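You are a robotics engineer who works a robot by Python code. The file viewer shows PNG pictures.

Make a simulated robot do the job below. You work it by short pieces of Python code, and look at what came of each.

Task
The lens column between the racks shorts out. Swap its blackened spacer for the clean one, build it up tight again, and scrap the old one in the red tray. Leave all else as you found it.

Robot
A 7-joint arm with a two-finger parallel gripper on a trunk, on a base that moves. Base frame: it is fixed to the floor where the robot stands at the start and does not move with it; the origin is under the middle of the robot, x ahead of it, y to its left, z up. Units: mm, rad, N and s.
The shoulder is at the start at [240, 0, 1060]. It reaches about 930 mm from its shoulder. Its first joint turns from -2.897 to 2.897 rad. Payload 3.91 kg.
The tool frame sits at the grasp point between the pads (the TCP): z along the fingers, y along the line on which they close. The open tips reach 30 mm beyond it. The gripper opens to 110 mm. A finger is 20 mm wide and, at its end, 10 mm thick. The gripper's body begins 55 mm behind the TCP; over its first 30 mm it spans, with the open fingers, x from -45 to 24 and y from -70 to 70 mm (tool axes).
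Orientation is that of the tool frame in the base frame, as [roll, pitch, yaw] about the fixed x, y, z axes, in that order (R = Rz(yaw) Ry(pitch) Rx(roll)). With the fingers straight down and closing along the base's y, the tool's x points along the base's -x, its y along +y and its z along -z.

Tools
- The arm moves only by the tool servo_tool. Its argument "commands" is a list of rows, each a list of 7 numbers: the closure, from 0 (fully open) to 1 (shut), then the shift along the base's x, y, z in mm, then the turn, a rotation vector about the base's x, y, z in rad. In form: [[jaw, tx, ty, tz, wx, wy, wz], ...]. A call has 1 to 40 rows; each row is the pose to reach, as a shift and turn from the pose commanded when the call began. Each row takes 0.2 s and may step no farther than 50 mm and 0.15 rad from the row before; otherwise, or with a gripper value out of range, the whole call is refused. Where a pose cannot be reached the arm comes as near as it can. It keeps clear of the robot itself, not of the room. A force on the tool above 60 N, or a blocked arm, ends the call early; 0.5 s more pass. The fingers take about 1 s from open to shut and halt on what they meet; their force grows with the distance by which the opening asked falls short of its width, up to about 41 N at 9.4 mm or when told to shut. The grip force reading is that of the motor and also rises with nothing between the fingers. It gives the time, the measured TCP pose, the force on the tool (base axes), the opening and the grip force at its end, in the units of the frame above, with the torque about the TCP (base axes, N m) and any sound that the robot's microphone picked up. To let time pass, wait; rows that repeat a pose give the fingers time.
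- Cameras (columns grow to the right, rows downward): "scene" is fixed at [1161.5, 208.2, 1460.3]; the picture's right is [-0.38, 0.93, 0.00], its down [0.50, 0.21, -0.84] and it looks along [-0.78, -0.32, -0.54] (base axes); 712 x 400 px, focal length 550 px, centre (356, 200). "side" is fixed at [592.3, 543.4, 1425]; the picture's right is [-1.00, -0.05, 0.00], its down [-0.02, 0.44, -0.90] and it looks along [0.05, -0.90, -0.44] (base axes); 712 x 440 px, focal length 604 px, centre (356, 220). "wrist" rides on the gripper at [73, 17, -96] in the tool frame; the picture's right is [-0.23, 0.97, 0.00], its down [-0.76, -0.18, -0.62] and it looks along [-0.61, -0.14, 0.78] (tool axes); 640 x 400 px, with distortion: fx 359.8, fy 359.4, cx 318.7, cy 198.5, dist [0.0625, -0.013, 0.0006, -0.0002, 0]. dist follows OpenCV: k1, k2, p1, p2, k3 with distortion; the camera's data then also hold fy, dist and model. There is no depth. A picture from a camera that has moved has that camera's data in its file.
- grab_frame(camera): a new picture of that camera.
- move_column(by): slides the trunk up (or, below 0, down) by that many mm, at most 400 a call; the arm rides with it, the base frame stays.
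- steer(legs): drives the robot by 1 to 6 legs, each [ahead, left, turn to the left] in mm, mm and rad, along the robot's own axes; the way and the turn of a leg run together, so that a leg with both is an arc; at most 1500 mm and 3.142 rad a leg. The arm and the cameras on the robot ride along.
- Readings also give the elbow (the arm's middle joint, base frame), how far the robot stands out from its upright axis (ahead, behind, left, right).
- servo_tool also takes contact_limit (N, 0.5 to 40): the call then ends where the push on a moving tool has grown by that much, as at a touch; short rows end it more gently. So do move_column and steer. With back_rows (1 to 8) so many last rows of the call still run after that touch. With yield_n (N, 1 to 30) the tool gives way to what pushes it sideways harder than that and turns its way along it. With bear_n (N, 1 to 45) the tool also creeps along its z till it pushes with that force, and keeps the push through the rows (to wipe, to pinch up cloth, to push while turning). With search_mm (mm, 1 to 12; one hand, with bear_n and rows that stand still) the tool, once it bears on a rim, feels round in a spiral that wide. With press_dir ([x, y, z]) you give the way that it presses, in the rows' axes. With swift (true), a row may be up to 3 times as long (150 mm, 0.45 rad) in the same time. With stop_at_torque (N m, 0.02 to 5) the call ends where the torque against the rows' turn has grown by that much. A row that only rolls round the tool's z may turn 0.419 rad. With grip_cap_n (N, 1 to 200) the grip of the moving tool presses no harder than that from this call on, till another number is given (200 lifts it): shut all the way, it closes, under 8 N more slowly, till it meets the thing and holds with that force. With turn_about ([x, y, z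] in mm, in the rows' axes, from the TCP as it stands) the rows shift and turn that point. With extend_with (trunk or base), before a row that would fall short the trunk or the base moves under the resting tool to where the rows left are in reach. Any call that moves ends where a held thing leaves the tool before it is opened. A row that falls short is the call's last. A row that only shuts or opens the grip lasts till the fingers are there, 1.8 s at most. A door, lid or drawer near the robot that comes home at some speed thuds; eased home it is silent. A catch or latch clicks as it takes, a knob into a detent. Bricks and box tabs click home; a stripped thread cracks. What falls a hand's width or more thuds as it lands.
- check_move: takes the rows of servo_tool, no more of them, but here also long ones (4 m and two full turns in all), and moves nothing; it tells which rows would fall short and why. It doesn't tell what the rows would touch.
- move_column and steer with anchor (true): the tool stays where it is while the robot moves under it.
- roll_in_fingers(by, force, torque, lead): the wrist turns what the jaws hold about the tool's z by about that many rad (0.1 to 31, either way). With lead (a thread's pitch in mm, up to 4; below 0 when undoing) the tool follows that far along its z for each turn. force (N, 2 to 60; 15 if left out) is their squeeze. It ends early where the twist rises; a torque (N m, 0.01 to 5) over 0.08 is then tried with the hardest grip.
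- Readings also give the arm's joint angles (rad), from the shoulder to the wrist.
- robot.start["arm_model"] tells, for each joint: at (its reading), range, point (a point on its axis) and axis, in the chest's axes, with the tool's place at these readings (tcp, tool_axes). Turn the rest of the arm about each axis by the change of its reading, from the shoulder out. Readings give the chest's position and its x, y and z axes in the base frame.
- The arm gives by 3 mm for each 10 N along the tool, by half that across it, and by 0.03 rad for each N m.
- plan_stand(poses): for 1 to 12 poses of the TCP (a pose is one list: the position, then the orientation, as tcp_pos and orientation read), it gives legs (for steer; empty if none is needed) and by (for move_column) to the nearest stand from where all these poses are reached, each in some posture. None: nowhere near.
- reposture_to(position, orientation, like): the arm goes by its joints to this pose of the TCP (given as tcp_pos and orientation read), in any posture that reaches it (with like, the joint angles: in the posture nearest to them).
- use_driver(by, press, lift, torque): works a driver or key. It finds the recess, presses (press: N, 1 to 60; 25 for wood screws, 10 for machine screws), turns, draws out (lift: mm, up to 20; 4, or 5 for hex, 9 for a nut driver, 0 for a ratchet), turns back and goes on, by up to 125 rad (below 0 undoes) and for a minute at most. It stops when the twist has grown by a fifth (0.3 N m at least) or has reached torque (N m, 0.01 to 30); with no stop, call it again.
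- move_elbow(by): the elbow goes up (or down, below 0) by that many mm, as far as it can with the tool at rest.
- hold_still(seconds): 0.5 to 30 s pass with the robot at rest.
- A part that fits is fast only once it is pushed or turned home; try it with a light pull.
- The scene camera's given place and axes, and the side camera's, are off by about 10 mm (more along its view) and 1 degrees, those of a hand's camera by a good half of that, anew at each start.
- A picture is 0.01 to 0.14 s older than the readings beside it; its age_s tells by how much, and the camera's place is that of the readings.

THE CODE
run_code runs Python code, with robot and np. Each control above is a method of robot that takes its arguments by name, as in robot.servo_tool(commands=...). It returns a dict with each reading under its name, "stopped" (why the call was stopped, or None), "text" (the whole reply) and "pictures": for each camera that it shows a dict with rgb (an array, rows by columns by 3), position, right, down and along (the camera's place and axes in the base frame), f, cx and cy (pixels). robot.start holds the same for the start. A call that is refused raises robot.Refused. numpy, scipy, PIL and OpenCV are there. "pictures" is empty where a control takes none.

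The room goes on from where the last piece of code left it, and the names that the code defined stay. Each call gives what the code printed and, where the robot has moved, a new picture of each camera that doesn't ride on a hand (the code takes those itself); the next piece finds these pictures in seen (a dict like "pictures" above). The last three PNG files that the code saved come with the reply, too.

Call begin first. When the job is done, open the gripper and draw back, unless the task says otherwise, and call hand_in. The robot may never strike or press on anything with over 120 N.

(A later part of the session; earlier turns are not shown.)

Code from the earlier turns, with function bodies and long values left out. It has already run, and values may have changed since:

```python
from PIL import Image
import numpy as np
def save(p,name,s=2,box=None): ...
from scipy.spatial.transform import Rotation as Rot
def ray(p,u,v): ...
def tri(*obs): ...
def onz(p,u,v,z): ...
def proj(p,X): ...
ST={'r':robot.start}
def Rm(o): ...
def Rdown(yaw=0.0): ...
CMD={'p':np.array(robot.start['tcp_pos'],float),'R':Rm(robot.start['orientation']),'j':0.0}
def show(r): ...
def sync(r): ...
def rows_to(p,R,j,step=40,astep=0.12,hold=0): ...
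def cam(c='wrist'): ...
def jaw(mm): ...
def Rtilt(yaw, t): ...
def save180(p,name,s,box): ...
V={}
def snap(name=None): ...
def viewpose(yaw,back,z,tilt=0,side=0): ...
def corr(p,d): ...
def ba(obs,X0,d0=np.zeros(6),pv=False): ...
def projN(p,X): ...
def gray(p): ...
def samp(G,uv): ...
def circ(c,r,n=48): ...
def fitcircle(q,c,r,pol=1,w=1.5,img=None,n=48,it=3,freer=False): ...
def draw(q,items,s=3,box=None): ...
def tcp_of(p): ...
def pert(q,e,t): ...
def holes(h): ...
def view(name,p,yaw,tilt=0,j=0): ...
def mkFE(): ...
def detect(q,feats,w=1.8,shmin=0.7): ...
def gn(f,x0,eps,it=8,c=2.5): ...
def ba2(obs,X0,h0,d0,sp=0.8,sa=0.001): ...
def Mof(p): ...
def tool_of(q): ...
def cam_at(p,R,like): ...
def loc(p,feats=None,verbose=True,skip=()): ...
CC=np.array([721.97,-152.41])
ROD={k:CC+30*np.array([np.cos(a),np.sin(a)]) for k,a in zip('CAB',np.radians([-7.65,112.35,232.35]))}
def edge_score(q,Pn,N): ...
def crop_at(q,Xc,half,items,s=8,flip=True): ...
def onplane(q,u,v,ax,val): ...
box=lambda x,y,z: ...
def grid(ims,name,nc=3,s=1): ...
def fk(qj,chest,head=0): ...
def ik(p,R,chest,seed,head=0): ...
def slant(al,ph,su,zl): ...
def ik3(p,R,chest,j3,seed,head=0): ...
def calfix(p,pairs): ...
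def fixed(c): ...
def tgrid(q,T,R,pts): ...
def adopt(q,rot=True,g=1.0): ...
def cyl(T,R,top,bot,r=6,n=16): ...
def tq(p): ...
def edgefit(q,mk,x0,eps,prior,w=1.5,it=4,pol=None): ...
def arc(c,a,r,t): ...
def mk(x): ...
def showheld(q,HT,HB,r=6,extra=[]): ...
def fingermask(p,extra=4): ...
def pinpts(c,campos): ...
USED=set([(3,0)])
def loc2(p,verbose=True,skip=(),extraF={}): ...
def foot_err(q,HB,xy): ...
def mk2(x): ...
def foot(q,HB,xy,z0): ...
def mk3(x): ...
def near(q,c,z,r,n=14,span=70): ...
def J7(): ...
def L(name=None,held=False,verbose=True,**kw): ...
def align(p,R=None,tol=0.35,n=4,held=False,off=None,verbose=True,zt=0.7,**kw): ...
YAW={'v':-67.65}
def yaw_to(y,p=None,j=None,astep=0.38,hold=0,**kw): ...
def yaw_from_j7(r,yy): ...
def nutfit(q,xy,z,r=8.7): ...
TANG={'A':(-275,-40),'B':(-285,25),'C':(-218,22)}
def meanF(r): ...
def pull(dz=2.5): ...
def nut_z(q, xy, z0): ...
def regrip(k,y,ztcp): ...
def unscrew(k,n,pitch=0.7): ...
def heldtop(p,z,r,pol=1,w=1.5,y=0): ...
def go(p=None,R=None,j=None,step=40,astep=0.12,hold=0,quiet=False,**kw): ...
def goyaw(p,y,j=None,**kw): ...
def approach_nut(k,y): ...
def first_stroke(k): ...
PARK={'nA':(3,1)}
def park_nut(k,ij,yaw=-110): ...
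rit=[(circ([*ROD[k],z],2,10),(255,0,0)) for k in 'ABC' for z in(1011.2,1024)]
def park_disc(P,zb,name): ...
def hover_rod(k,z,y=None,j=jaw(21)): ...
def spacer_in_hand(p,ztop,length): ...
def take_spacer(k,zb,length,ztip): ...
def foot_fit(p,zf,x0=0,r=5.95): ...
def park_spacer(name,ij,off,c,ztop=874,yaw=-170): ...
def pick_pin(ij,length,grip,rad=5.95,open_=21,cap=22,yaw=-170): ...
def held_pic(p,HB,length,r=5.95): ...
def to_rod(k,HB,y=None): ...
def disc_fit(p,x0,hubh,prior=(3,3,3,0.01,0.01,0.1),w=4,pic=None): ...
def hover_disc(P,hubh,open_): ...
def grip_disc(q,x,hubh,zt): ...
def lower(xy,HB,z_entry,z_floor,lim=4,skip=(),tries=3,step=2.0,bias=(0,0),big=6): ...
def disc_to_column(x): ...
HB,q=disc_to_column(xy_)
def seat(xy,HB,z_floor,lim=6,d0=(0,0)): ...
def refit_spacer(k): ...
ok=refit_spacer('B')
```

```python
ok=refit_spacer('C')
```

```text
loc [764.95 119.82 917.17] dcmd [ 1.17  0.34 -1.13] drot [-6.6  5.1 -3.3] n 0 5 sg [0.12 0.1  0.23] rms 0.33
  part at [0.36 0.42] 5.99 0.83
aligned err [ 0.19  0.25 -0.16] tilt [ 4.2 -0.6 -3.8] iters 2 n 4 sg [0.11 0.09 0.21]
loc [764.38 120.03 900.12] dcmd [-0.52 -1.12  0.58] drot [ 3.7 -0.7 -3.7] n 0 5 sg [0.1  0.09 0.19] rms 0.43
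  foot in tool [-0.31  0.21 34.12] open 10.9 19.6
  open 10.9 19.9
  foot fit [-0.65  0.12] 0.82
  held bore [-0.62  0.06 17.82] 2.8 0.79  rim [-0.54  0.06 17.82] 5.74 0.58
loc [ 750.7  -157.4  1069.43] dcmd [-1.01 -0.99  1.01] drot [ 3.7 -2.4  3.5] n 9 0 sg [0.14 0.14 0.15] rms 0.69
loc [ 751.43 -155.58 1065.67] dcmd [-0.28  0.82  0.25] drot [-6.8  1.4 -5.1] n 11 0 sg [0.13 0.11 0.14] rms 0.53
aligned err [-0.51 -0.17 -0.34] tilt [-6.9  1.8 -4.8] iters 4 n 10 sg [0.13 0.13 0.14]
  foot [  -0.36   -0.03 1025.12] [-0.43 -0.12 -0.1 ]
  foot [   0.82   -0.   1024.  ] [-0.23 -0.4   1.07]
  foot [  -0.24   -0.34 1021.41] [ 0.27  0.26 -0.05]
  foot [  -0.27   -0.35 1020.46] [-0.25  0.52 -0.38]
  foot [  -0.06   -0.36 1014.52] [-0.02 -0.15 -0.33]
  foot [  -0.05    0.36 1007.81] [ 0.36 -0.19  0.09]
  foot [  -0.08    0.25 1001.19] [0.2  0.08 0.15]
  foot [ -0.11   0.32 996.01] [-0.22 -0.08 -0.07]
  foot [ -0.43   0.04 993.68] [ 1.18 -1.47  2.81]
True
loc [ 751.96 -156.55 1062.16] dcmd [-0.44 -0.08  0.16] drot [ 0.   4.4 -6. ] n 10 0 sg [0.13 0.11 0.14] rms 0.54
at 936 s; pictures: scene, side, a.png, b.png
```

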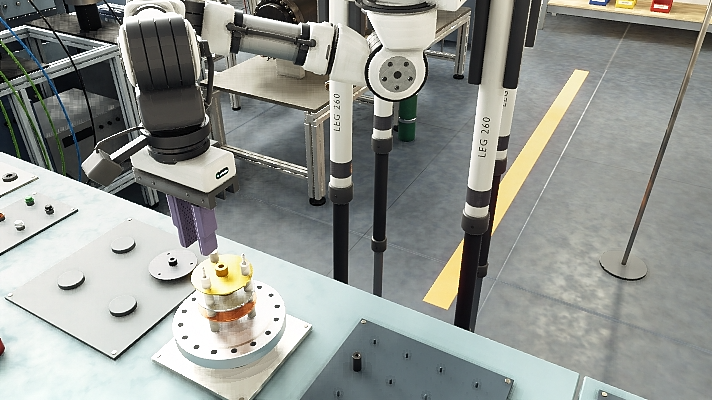

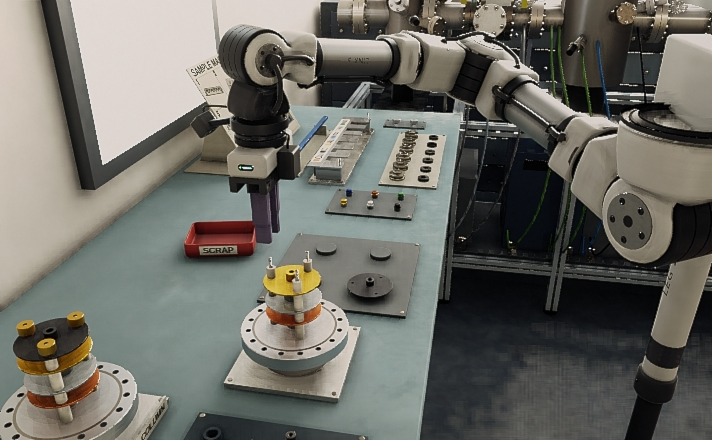

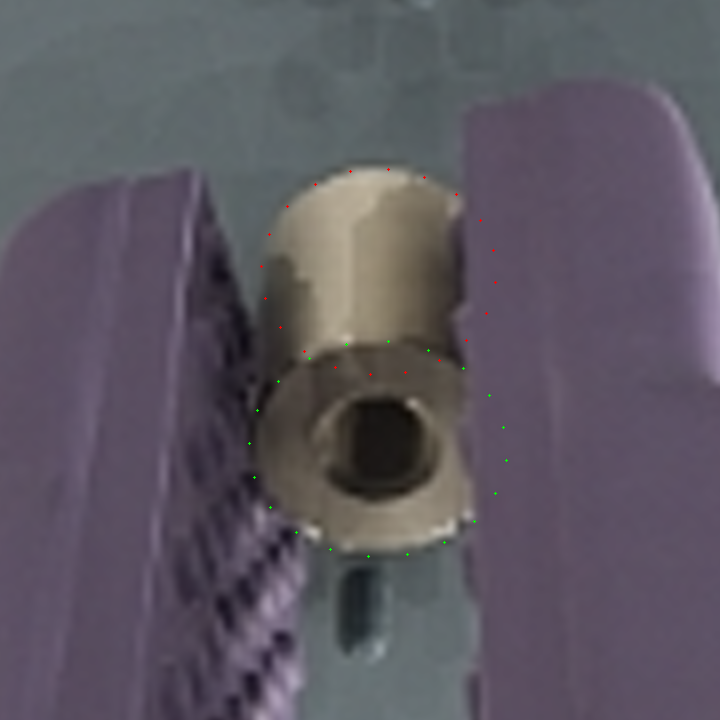

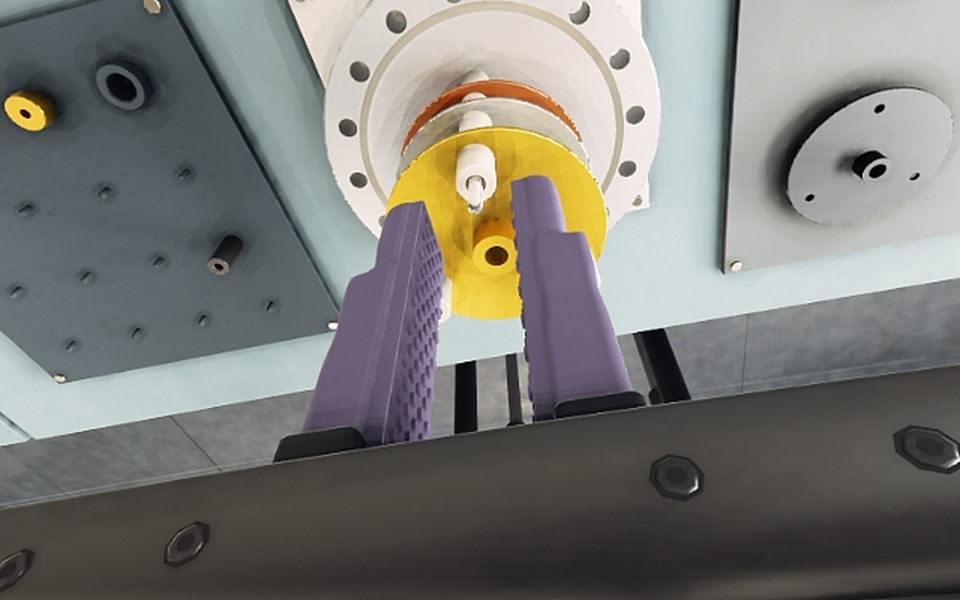

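```python
q,x=hover_disc(np.array([621.0,-332.0]),10,23)
import shutil;shutil.copy('a.png','b.png')
xk_=grip_disc(q,x,10,32.2)
x_old,_=disc_fit(V['k3'],[0,0,32.3,0,0,0],10);x_on,_=disc_fit(V['k1'],[0,0,32.3,0,0,0],10)
```

```text
loc [ 620.11 -331.52  923.49] dcmd [-0.89  0.48  0.49] drot [-1.3 -0.4 -4.9] n 0 0 sg [0.8 0.8 0.8] rms 0.00
loc [ 620.15 -331.42  923.69] dcmd [-0.85  0.58  0.69] drot [-0.7 -2.   4.1] n 1 0 sg [0.5  0.16 0.67] rms 0.31
(array([ 620.84006416, -332.52139034,  886.        ]), np.float64(3.95538160990538), 0.03994923142788007, np.float64(1.0))
  disc [-0.66  1.03 47.99] [5.6 3.5 5.7] sg [0.045 0.024 0.096 0.003 0.003 0.002] share 0.68
  disc [ 0.3  -0.34 33.88] [4.2 5.2 7.4] sg [0.041 0.022 0.08  0.002 0.002 0.002] share 0.73
  disc [ 0.25 -0.3  33.  ] [2.8 2.4 6.3] sg [0.045 0.023 0.085 0.002 0.003 0.002] share 0.66
open 13.2 27.3
  disc [ 0.58  0.05 32.63] [ 9.3  5.1 -0.8] sg [0.048 0.028 0.098 0.003 0.003 0.002] share 0.59
[-0.55  0.13 -1.34]
  disc [-0.36  0.   31.84] [-2.6  3.3 -1.5] sg [0.045 0.026 0.086 0.003 0.003 0.002] share 0.70
  disc [-0.36 -0.03 31.82] [-3.9  5.1 -6.5] sg [0.046 0.027 0.087 0.003 0.003 0.002] share 0.59
at 948 s; pictures: scene, side, b.png, a.png
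```

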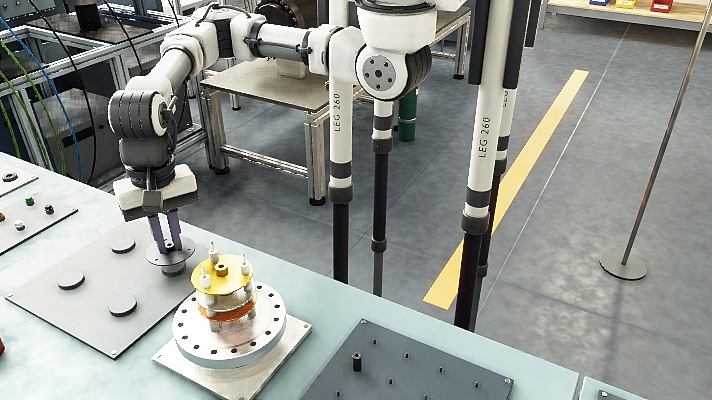

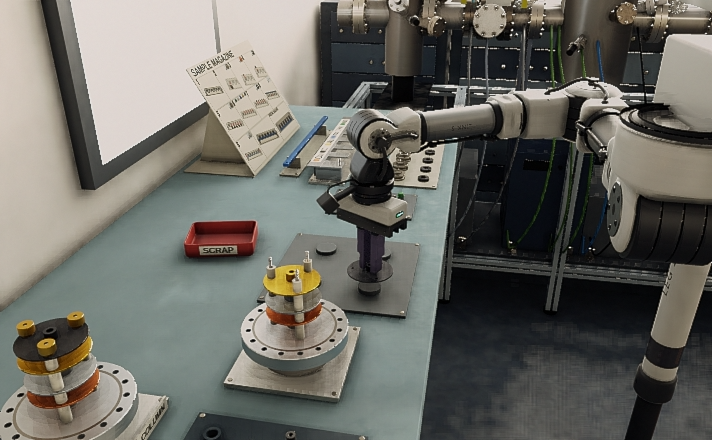

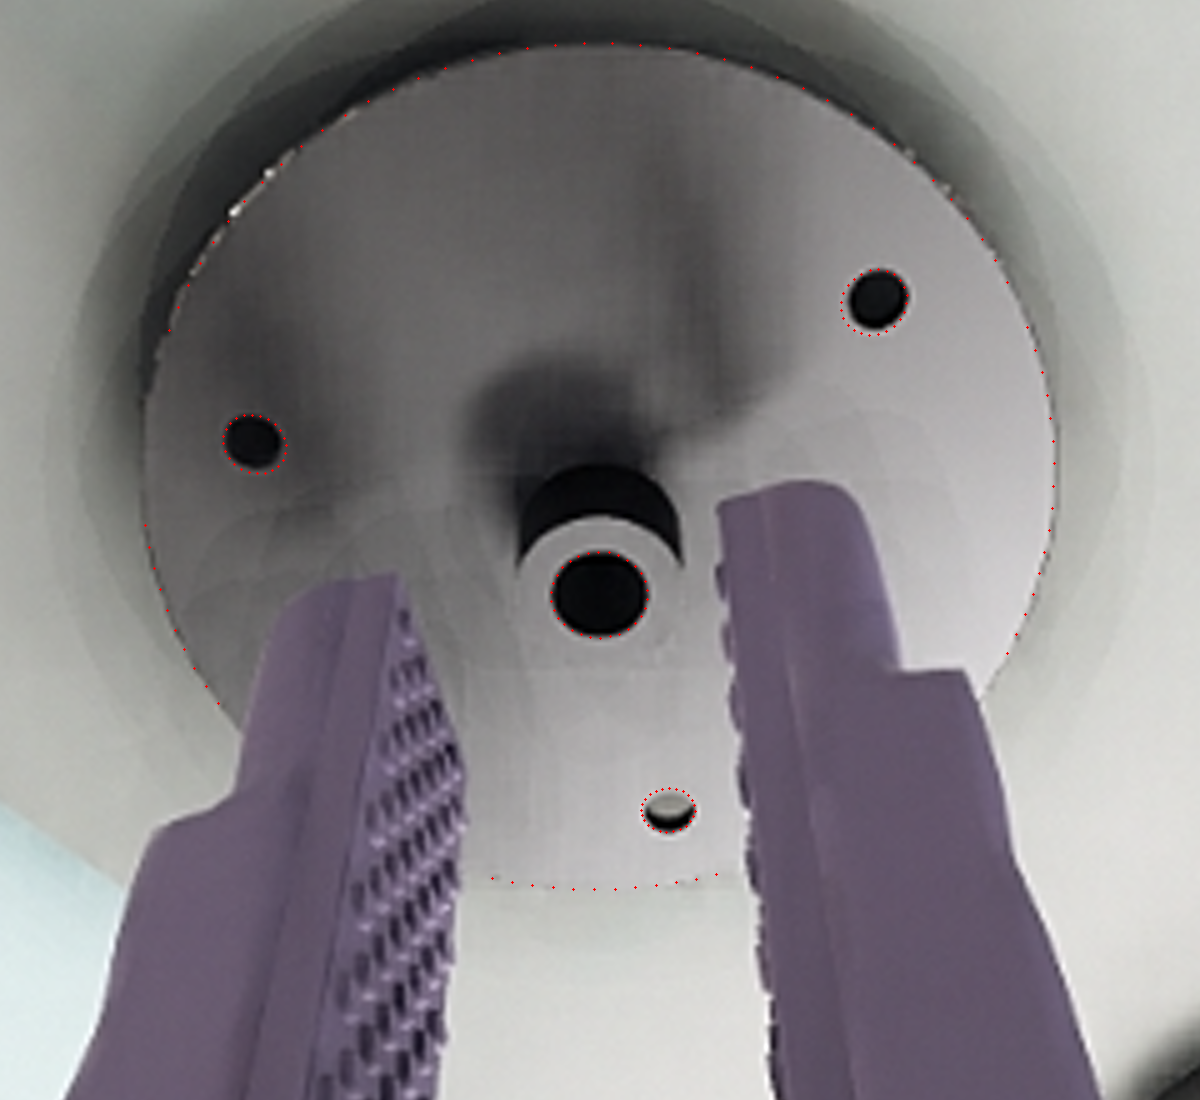

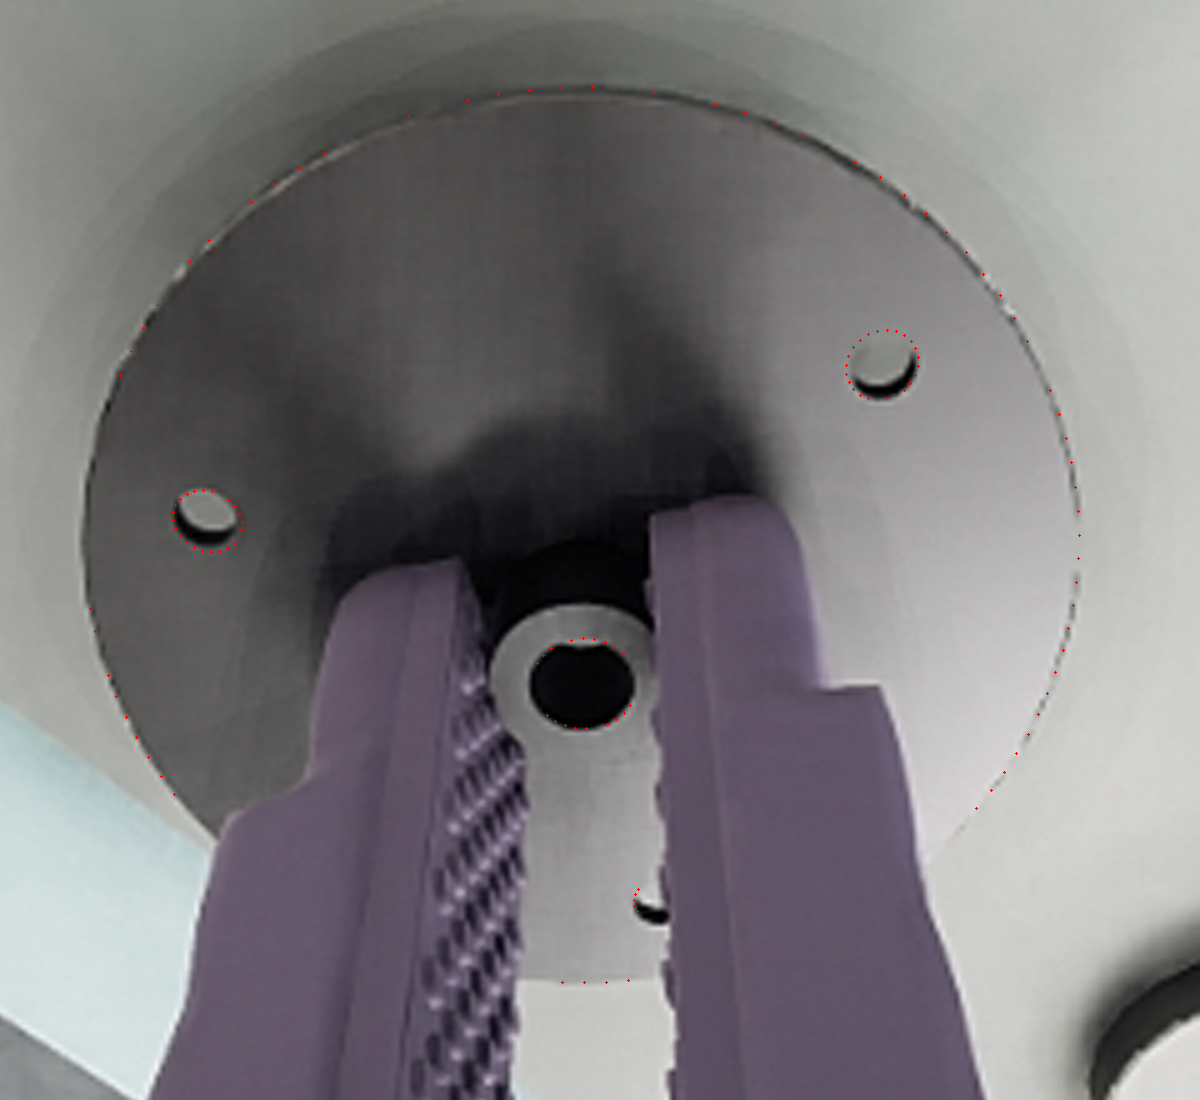

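```python
HUB=10;xk_[0]=0.4;xk_[2]=32.9;HB,q=disc_to_column(xk_)
ok,q=lower(CC,HB,1025.3,1009.2,lim=5,big=4,bias=(-0.15,-0.05));print(ok);Image.fromarray(draw(q,rit,3,(150,0,500,290))).save('a.png')
```

```text
loc [ 722.46 -151.62 1069.06] dcmd [ 0.49  0.79 -0.14] drot [-1.5 -1.   2.1] n 6 0 sg [0.16 0.16 0.19] rms 0.62
loc [ 721.81 -152.97 1066.52] dcmd [-0.16 -0.56  0.32] drot [-1.2 -2.   2.8] n 6 0 sg [0.16 0.16 0.19] rms 0.57
  disc [ 0.64  0.   32.32] [-2.4  4.   3.9] sg [0.048 0.025 0.088 0.003 0.003 0.002] share 0.59
aligned err [-0.27 -0.71 -0.41] tilt [-1.  -1.4  1.7] iters 4 n 6 sg [0.15 0.15 0.18]
  foot [   0.6    -0.22 1025.  ] [-0.01 -0.2  -1.32]
  foot [  -0.55    0.26 1023.34] [-0.21 -0.11 -0.83]
  foot [   0.06    0.23 1021.44] [-0.86 -0.7  -1.05]
  foot [   0.19    0.14 1019.48] [-0.48 -0.26 -1.26]
  foot [   0.42    0.16 1015.21] [-0.16 -0.32 -1.29]
  foot [  -0.41   -0.41 1011.49] [ 0.07  0.1  -1.32]
  foot [  -0.36    0.15 1009.08] [-0.28 -0.36 -1.34]
True
at 965 s; pictures: scene, side, a.png
```

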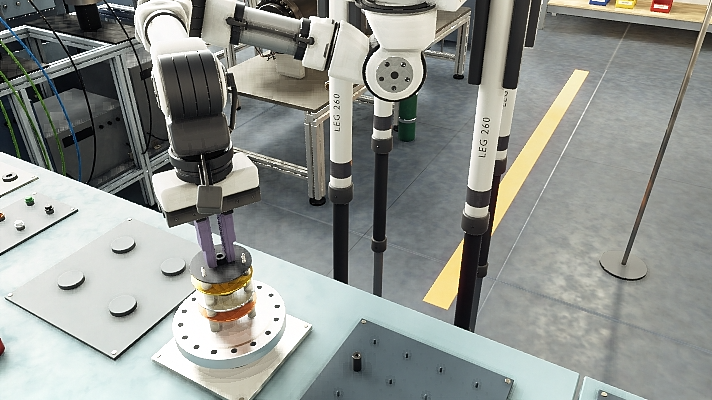

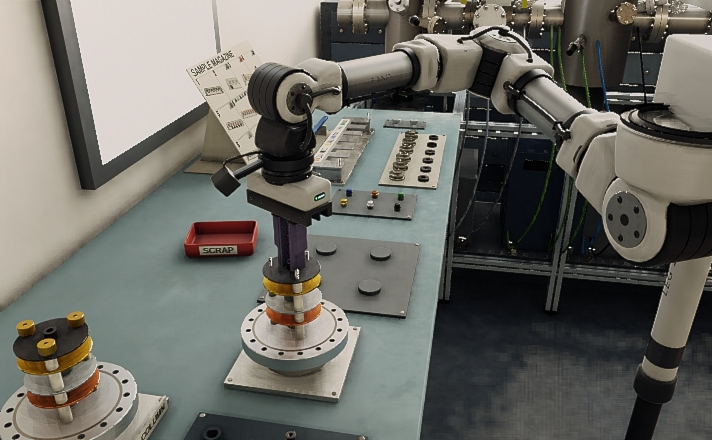

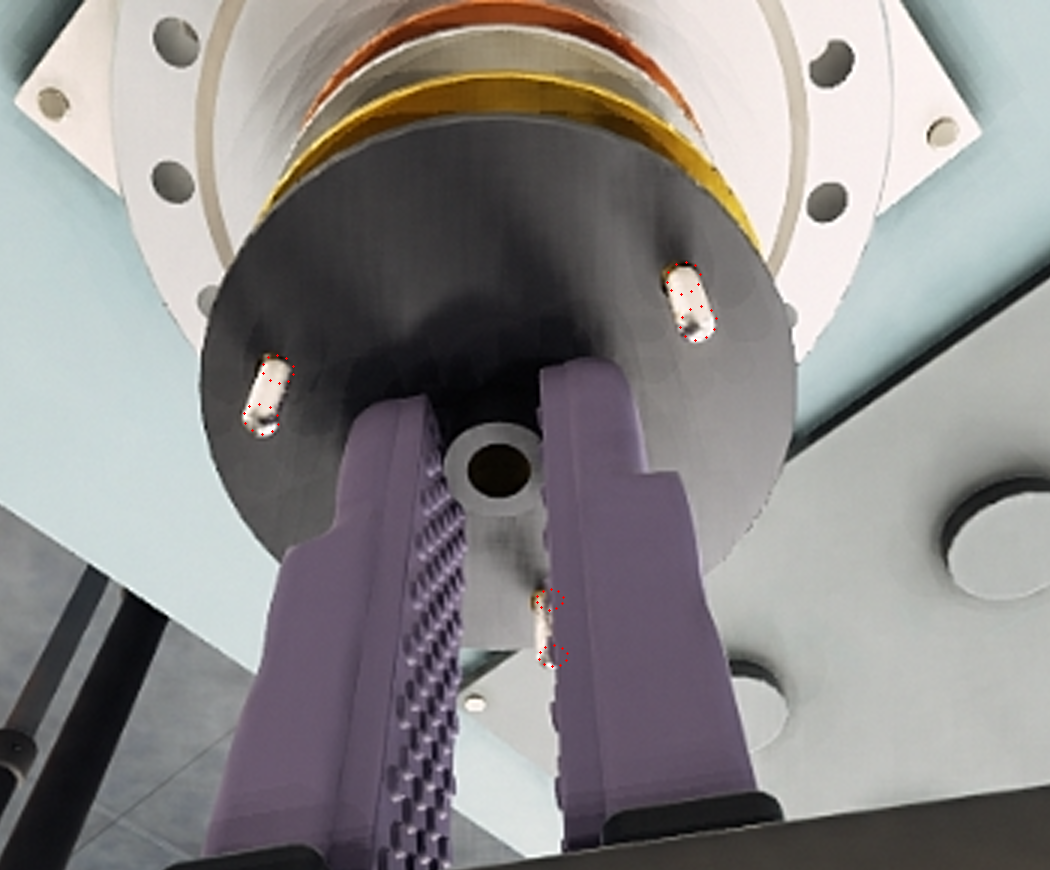

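```python
ok,q=seat(CC,HB,1009.2,d0=(0.3,-0.15));print(ok)
if ok:
    go(j=jaw(22),hold=4,quiet=True);go([*CMD['p'][:2],1062],step=5,hold=2,contact_limit=5,quiet=True);q=L('kon')
    print(fitcircle(q,[*CC,1021.4],4.0,0,1.5));disc_fit(q,np.r_[q['R'].inv().apply([*CC,1011.2]-q['T']),0,0,0],10);print('expected',q['R'].inv().apply([*CC,1011.2]-q['T']).round(2))
    go([*CMD['p'][:2],1087],quiet=True);save(q,'a.png',2)
```

```text
foot [  -0.39    0.1  1009.01] [ 0.23 -0.55  2.65]
True
loc [ 722.33 -152.87 1062.47] dcmd [-0.3   0.06  0.47] drot [-0.4 -2.   3.2] n 7 0 sg [0.14 0.15 0.17] rms 0.46
(array([ 721.91740154, -152.29222238, 1021.4       ]), np.float64(3.967475549079705), 0.054718217680275946, np.float64(1.0))
  disc [ 0.36 -0.74 50.86] [  0.2   7.4 -30.7] sg [0.046 0.026 0.098 0.003 0.003 0.002] share 0.60
expected [ 0.1  -0.66 51.27]
at 970 s; pictures: scene, side, a.png
```

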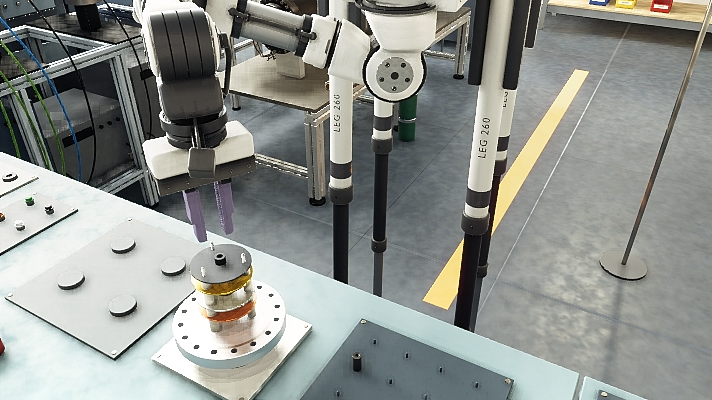

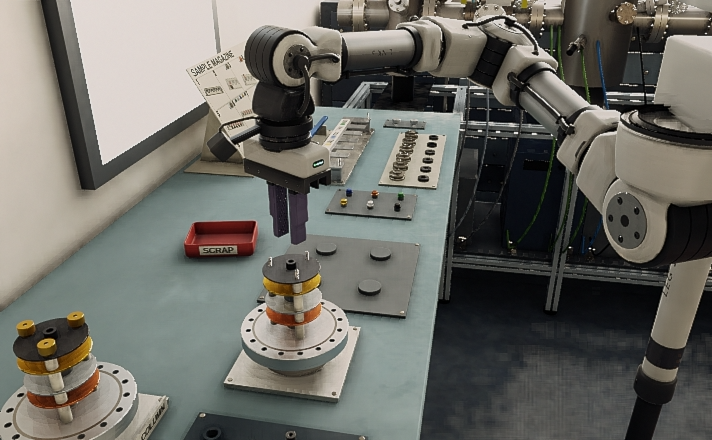

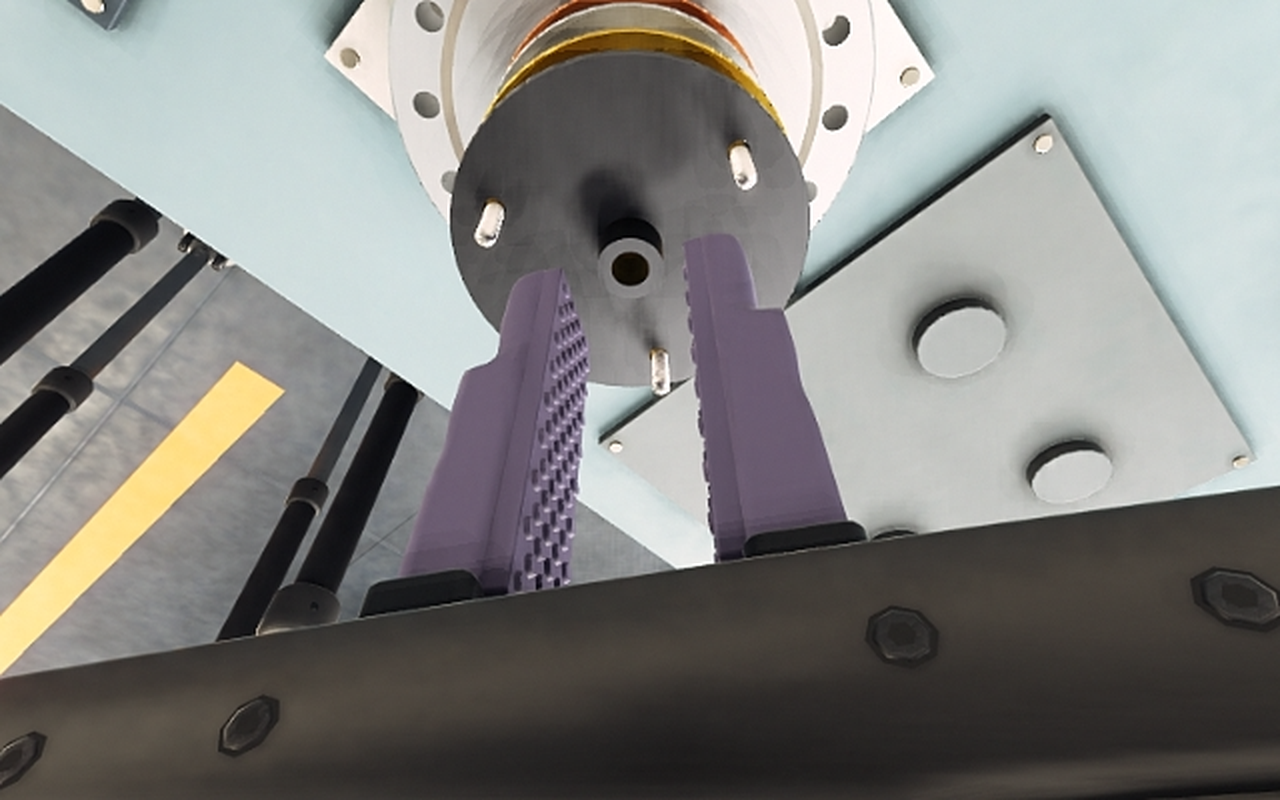

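```python
def nut_on(k):
    ij=PARK['n'+k];res=pick_pin(ij,14,7.7,rad=2.3,open_=27,cap=30,yaw=-135)
    if res is None: return None
    off,p=res;c,rr,sh=heldtop(p,off[2]-14,2.3);print('  bore',c.round(2),round(rr,2),sh,'open',p['open'])
    if sh<0.7 or abs(c[0])>1.5 or not 16<p['open']<17.8: save(p,'a.png',2);return None
    HB=np.array([c[0],0,off[2]])
    q=to_rod(k,HB,TANG[k][1]);USED.discard(ij)
    ok,q=lower(ROD[k],HB,1025.3,1014.1,lim=4,big=3);print(ok);save(q,'a.png',2)
    return HB,ok,q
res=nut_on('A')
```

```text
loc [806.41  62.12 916.56] dcmd [-0.22 -1.11  0.56] drot [-1.7 -3.   1.3] n 1 6 sg [0.12 0.11 0.15] rms 0.50
  part at [-0.35 -0.71] 2.31 1.0
aligned err [-0.18 -0.41  0.38] tilt [-0.2 -0.6  2.5] iters 3 n 5 sg [0.14 0.11 0.16]
loc [806.13  62.29 902.53] dcmd [-0.03  1.45 -0.58] drot [ 0.2 -0.5  2.5] n 1 5 sg [0.14 0.11 0.16] rms 0.67
  foot in tool [ 0.24 -0.07 36.53] open 16.6 24.3
  open 16.6 24.7
  bore [ 0.62  0.02 22.53] 2.31 1.0 open 16.6
loc [ 710.41 -123.12 1070.58] dcmd [-0.15  1.55 -0.25] drot [-4.6  0.8 -5.1] n 10 0 sg [0.15 0.15 0.15] rms 0.53
loc [ 709.9  -124.54 1067.44] dcmd [-0.66  0.12 -0.39] drot [3.3 3.6 3.5] n 12 0 sg [0.14 0.14 0.13] rms 0.47
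aligned err [ 0.06  0.11 -0.18] tilt [3.3 4.1 4. ] iters 3 n 11 sg [0.14 0.15 0.13]
  foot [   0.04    0.12 1026.42] [ 0.   -0.28  0.22]
  foot [   0.22    0.08 1024.28] [-0.02 -0.23 -0.42]
  foot [   0.27    0.17 1021.84] [-0.17 -0.49 -0.11]
  foot [   0.41    0.14 1020.73] [-0.14 -0.06 -0.35]
  foot [  -0.45   -0.22 1017.27] [ 0.17  0.37 -0.03]
  foot [  -0.01   -0.   1014.22] [ 1.03  0.82 -0.81]
  foot [   0.03    0.02 1014.19] [ 3.19  1.14 -0.35]
  foot [   0.03    0.01 1014.23] [3.12 1.34 2.47]
True
at 1001 s; pictures: scene, side, a.png
```

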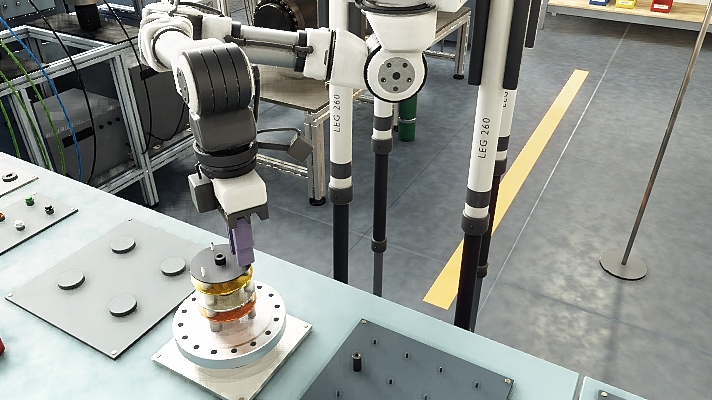

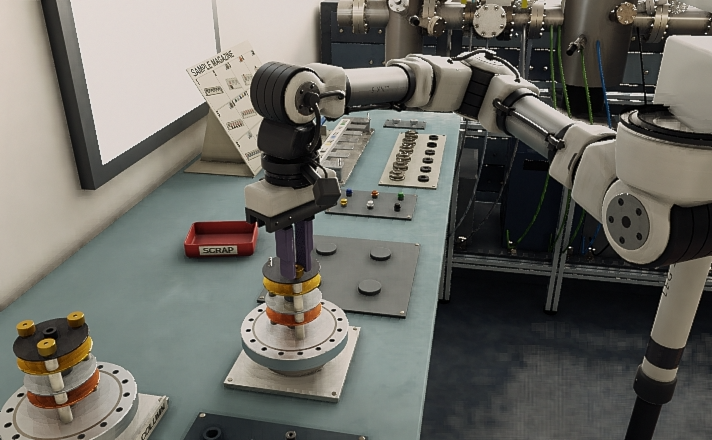

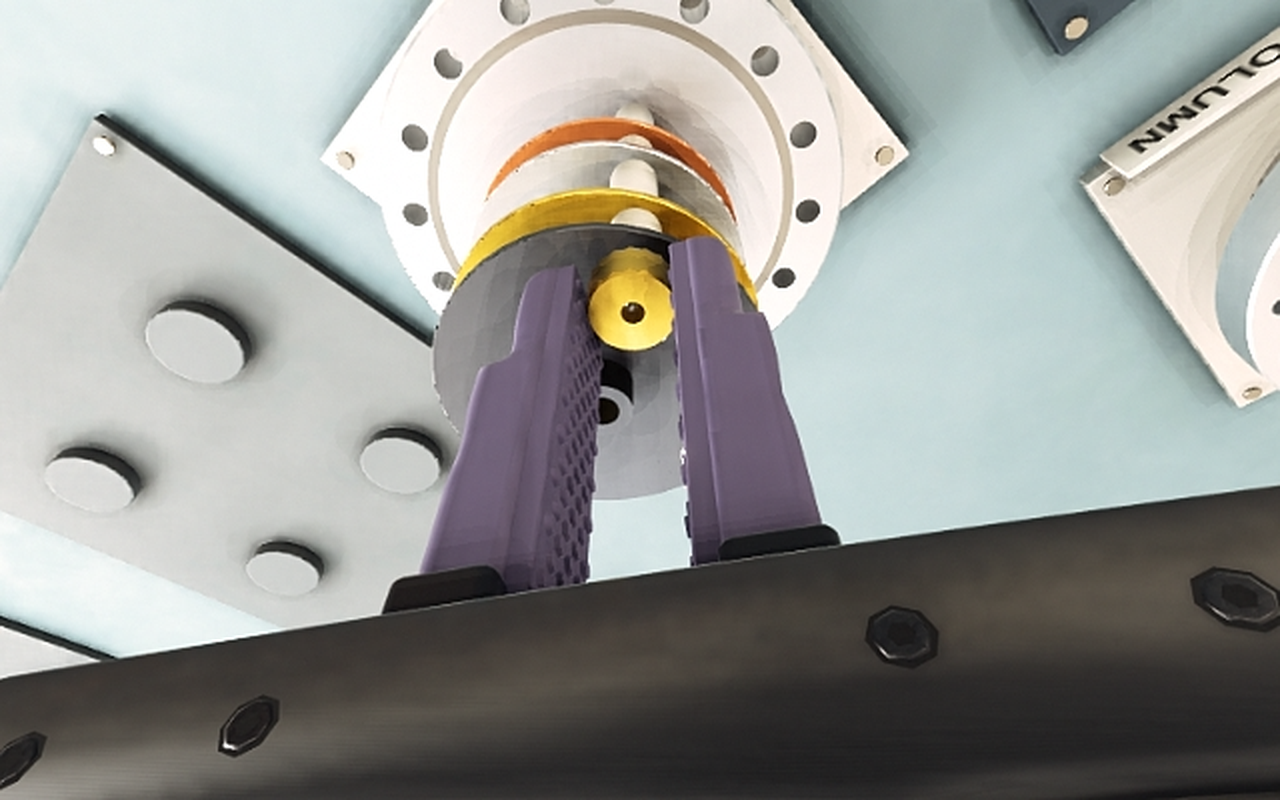

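```python
def nutz_now(k,z0):
    q=L(held=True,verbose=False);z,sh=nut_z(q,ROD[k],z0);return q,z,sh
def stroke_in(k,tq_=0.1,astep=0.15):
    y1=TANG[k][0];y0=YAW['v'];r=yaw_to(y1,p=CMD['p']+[0,0,(y1-y0)/360*0.7],astep=astep,hold=2,stop_at_torque=tq_);TIN[k]+=y0-YAW['v']
    print(k,'in %.2f turns'%(TIN[k]/360),'yaw %.0f'%YAW['v'],'F',meanF(r),'T',r['ft_torque'],r['stopped']);return r
def regrip2(k,y,ztcp):
    go(j=jaw(20.6),hold=3,quiet=True)
    go([*CMD['p'][:2],1061],step=4,quiet=True);go(j=jaw(25),hold=1,quiet=True)
    yaw_to(y,hold=3);q=L(verbose=False);z,sh=nut_z(q,ROD[k],ztcp-22.5);print('  free nut top %.2f (%.2f)'%(z,sh),'tool',(q['T']-[*ROD[k],0]).round(2))
    CMD['p']=CMD['p']+0.6*(q['T']-CMD['p']);CMD['R']=Rot.from_rotvec(0.5*(q['R']*CMD['R'].inv()).as_rotvec())*CMD['R']
    r=go([*ROD[k],ztcp],Rdown(np.radians(y)),step=4,hold=2,quiet=True,contact_limit=6)
    r=go(j=1,hold=4,quiet=True,grip_cap_n=30);return r
TIN={'A':0.}
r=stroke_in('A')
if not r['stopped']:
    print('pull',pull(2.5));go(CMD['p']-[0,0,2],quiet=True)
    regrip2('A',TANG['A'][1],1047.5+2.9-TIN['A']/360*0.7);r=stroke_in('A')
```

```text
A in 0.65 turns yaw -275 F [-0.57  1.81  5.08] T [-0.04, -0.03, 0.03] None
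pull [-1.4   2.28  0.11]
  free nut top 1027.74 (1.00) tool [  -0.03   -0.64 1061.07]
A in 1.31 turns yaw -275 F [-1.46 -3.34  0.52] T [-0.14, -0.03, 0.04] None
at 1025 s; pictures: scene, side
```

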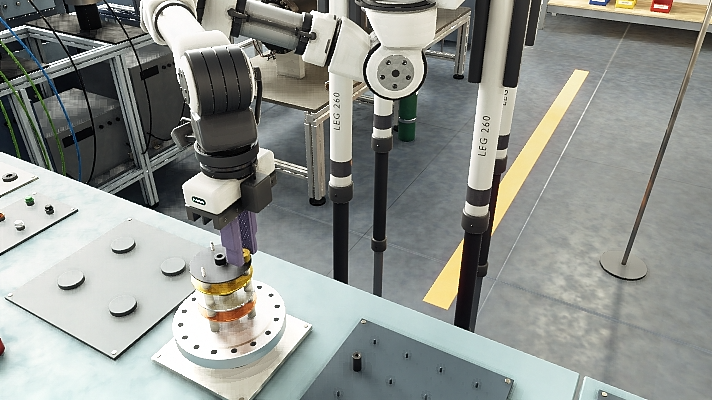

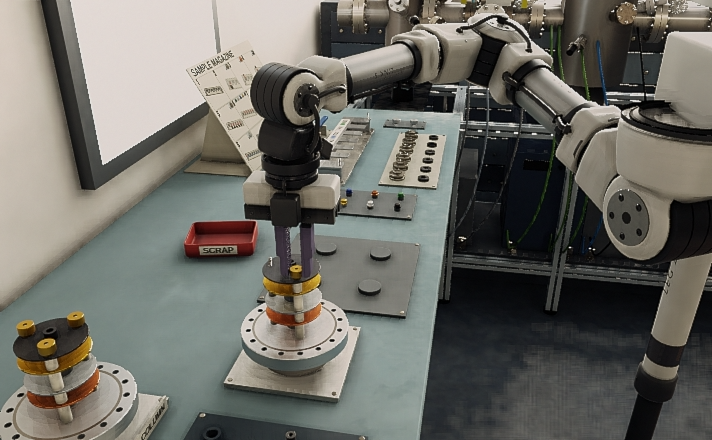

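```python
def run_down(k,n=7):
    for i in range(n):
        regrip2(k,TANG[k][1],1047.5+max(0,2.9-TIN[k]/360*0.7));near_=TIN[k]+TANG[k][1]-TANG[k][0]>3.7*360
        if near_:
            # slower rows near the seat (40 rows at most)
            r=stroke_in(k,0.1,astep=np.radians(TANG[k][1]-TANG[k][0])/37)
        else: r=stroke_in(k)
        if r['stopped']: return r
r=run_down('A');print(r['text'] if r else None)
```

```text
free nut top 1027.25 (0.96) tool [  -0.59   -0.41 1060.32]
A in 1.96 turns yaw -275 F [-1.21  1.53  2.4 ] T [0.0, -0.02, -0.05] None
  free nut top 1026.60 (1.00) tool [   0.81    0.98 1061.46]
A in 2.61 turns yaw -275 F [ 0.59 -0.42  1.03] T [0.0, -0.03, -0.01] None
  free nut top 1026.38 (1.00) tool [  -0.12   -0.79 1061.32]
A in 3.26 turns yaw -275 F [-1.42  2.14  0.06] T [0.0, -0.02, 0.03] None
  free nut top 1025.77 (1.00) tool [  -0.34   -0.63 1060.75]
A in 3.92 turns yaw -275 F [-0.24  0.59 -0.01] T [0.04, -0.03, 0.01] None
  free nut top 1025.61 (1.00) tool [   0.44    0.67 1060.59]
STOP stopped in row 21: the torque grew by the amount asked; the commanded pose is now the measured one [0.5, -0.4, -0.2] [0.08, -0.02, -0.06]
A in 4.26 turns yaw -163 F [ 0.5 -0.4 -0.2] T [0.08, -0.02, -0.06] stopped in row 21: the torque grew by the amount asked; the commanded pose is now the measured one
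clock: 1106.2
tcp_pos: [712.8, -124.1, 1046.8]
orientation: [3.141, -0.001, 0.303]
contact_force: [0.5, -0.4, -0.2]
ft_torque: [0.08, -0.02, -0.06]
opening: 17.1
gripper_force: 24.7
joint angles: [1.185, 1.906, -1.477, 2.032, -1.23, 1.506, 0.543]
elbow: [448.2, -369.9, 1264.1]
joints allow a turn about the tool's z of: [1.745, -3.491]
trunk travel left (down, up): [-658.0, 24.0]
robot x, y, heading: [49.9, -68.6, -0.007]
stands out: [763.0, 340.0, 340.0, 376.0]
chest position: [190.9, -69.0, 1143.9]
chest axes: [[1.0, -0.0058, 0.0], [0.0058, 1.0, 0.0], [0.0, 0.0, 1.0]]
stopped in row 21: the torque grew by the amount asked; the commanded pose is now the measured one
at 1106 s; pictures: scene, side
```

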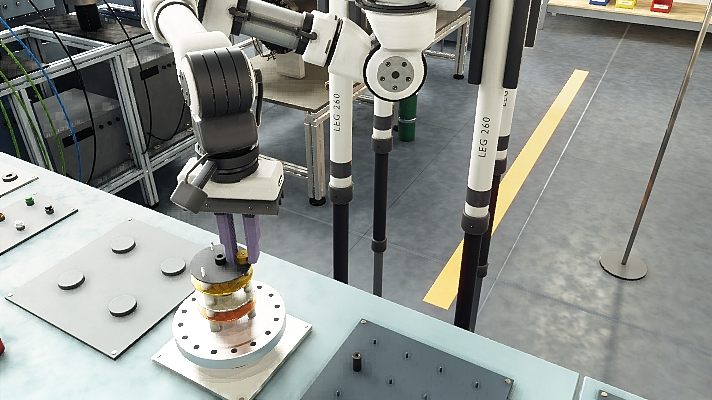

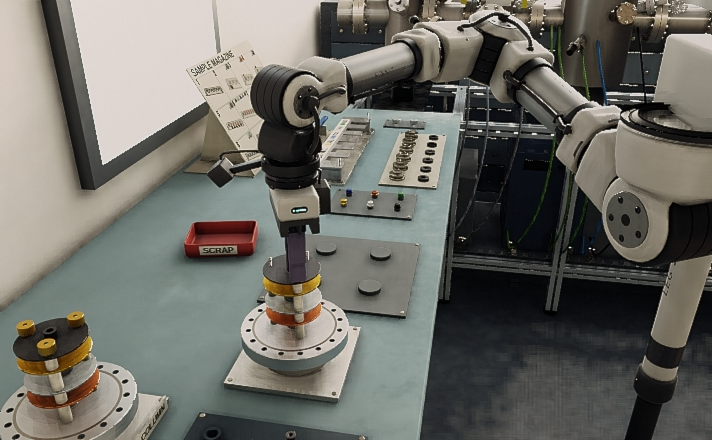

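```python
regrip2('A',-50,1047.3)
def tz(n=1):
    return np.mean([robot.hold_still(seconds=0.5)['ft_torque'][2] for i in range(n)])
def probe(maxT,stepd=1.0,n=20):
    t0=tz(3);out=[]
    for i in range(n):
        r=yaw_to(YAW['v']-stepd,hold=2);t=np.mean([r['ft_torque'][2],tz(2),]);out.append((round(YAW['v'],1),r['joint angles'][6],round(t,3)))
        if t>maxT: break
    print('t0 %.3f'%t0,out);return t
probe(0.13)
```

```text
free nut top 1025.14 (0.90) tool [  -0.46    0.7  1062.14]
t0 -0.010 [(-51.0, -1.354, np.float64(0.018)), (-52.0, -1.337, np.float64(0.045)), (-53.0, -1.312, np.float64(0.032)), (-54.0, -1.297, np.float64(0.03)), (-55.0, -1.285, np.float64(-0.015)), (-56.0, -1.267, np.float64(0.01)), (-57.0, -1.248, np.float64(0.008)), (-58.0, -1.232, np.float64(0.035)), (-59.0, -1.213, np.float64(0.018)), (-60.0, -1.197, np.float64(0.038)), (-61.0, -1.18, np.float64(0.018)), (-62.0, -1.162, np.float64(0.038)), (-63.0, -1.147, np.float64(0.085)), (-64.0, -1.131, np.float64(0.085)), (-65.0, -1.11, np.float64(0.102)), (-66.0, -1.094, np.float64(0.135))]
at 1143 s; pictures: scene, side
```

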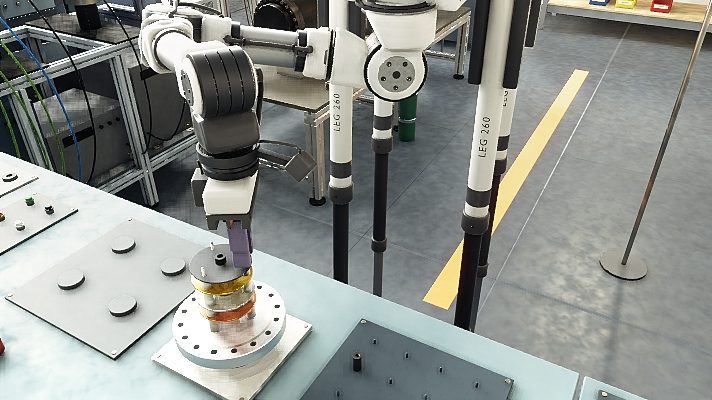

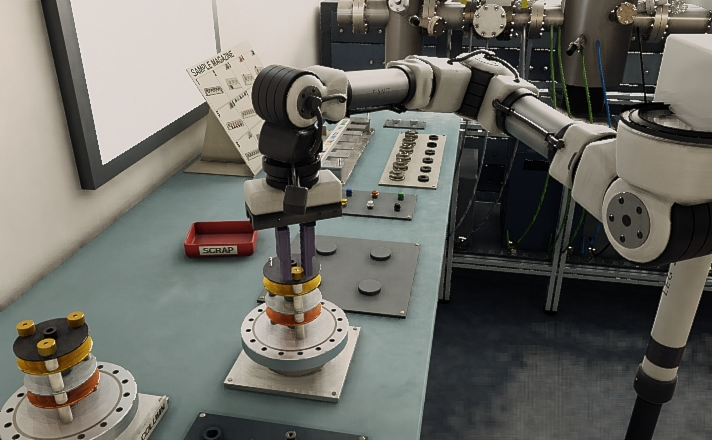

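```python
def probe(maxT,stepd=1.0,n=20):
    out=[]
    for i in range(n):
        r=yaw_to(YAW['v']-stepd,hold=2);t=float(np.mean([r['ft_torque'][2],tz(1),tz(1)]));out.append((round(YAW['v'],1),r['joint angles'][6],round(t,3)))
        if t>maxT or r['stopped']: break
    print(out,'open',r['opening']);return t
probe(0.23,1.0,12);print(tz(4));print(ST['r']['text'])
```

```text
[(-67.0, -1.08, 0.117), (-68.0, -1.058, 0.12), (-69.0, -1.044, 0.147), (-70.0, -1.031, 0.12), (-71.0, -1.011, 0.133), (-72.0, -0.998, 0.137), (-73.0, -0.977, 0.13), (-74.0, -0.962, 0.103), (-75.0, -0.948, 0.11), (-76.0, -0.927, 0.123), (-77.0, -0.908, 0.107), (-78.0, -0.892, 0.11)] open 16.8
0.07250000000000001
clock: 1162.5
tcp_pos: [711.7, -123.9, 1046.7]
orientation: [3.141, 0.0, 1.786]
contact_force: [0.0, 0.2, -0.8]
mean force: [-0.28, 0.12, -0.17]
ft_torque: [0.03, -0.01, 0.12]
opening: 16.8
gripper_force: 24.3
joint angles: [1.161, 1.738, -1.377, 2.035, -1.335, 1.667, -0.892]
elbow: [462.1, -380.7, 1211.1]
joints allow a turn about the tool's z of: [3.491, -2.094]
trunk travel left (down, up): [-658.0, 24.0]
robot x, y, heading: [49.9, -68.6, -0.007]
stands out: [722.0, 340.0, 340.0, 380.0]
chest position: [190.9, -69.0, 1143.9]
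chest axes: [[1.0, -0.0059, 0.0], [0.0059, 1.0, 0.0], [0.0, 0.0, 1.0]]
at 1166 s; pictures: scene, side
```

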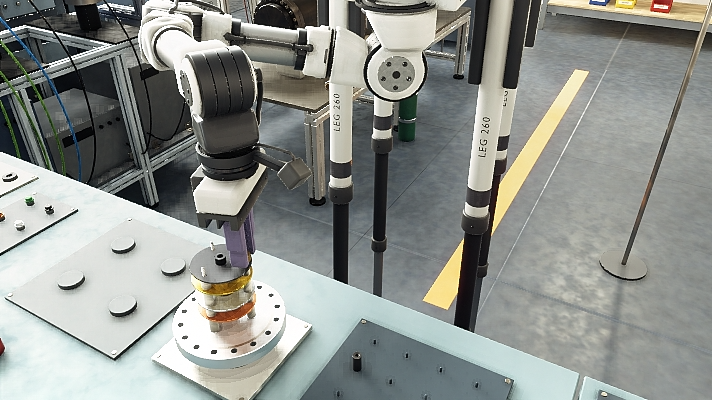

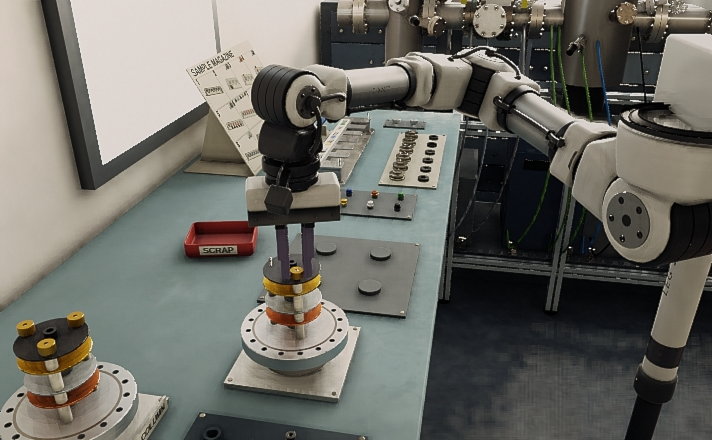

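```python
import inspect
r=go(j=1,hold=4,grip_cap_n=200,quiet=True);print(r['opening'],r['gripper_force'],r['ft_torque'],meanF(r))
p0=snap('nip0')
t=probe(0.2,1.5,8)
p1=snap('nip1')
from PIL import Image
im=np.hstack([p0['rgb'][130:330,220:420],p1['rgb'][130:330,220:420]])
Image.fromarray(im).resize((1600,800),Image.LANCZOS).save('a.png')
print(ST['r']['text'])
```

```text
16.8 40.8 [-0.03, -0.02, -0.01] [ 0.17 -0.08 -0.28]
[(-79.5, -0.871, 0.163), (-81.0, -0.843, 0.14), (-82.5, -0.82, 0.14), (-84.0, -0.791, 0.103), (-85.5, -0.761, 0.05), (-87.0, -0.735, 0.087), (-88.5, -0.71, 0.11), (-90.0, -0.684, 0.04)] open 16.4
clock: 1179.2
tcp_pos: [711.5, -124.0, 1047.7]
orientation: [3.138, 0.004, 1.574]
contact_force: [3.3, 1.3, 0.0]
mean force: [2.58, 1.51, -0.47]
ft_torque: [0.03, 0.01, 0.07]
opening: 16.4
gripper_force: 41.5
joint angles: [1.169, 1.758, -1.388, 2.039, -1.328, 1.646, -0.684]
elbow: [456.4, -384.1, 1215.6]
joints allow a turn about the tool's z of: [3.142, -2.269]
trunk travel left (down, up): [-658.0, 24.0]
robot x, y, heading: [49.9, -68.6, -0.007]
stands out: [718.0, 340.0, 340.0, 381.0]
chest position: [191.1, -68.9, 1143.8]
chest axes: [[1.0, -0.0058, -0.0003], [0.0058, 1.0, -0.0001], [0.0003, 0.0001, 1.0]]
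at 1180 s; pictures: scene, side, a.png
```

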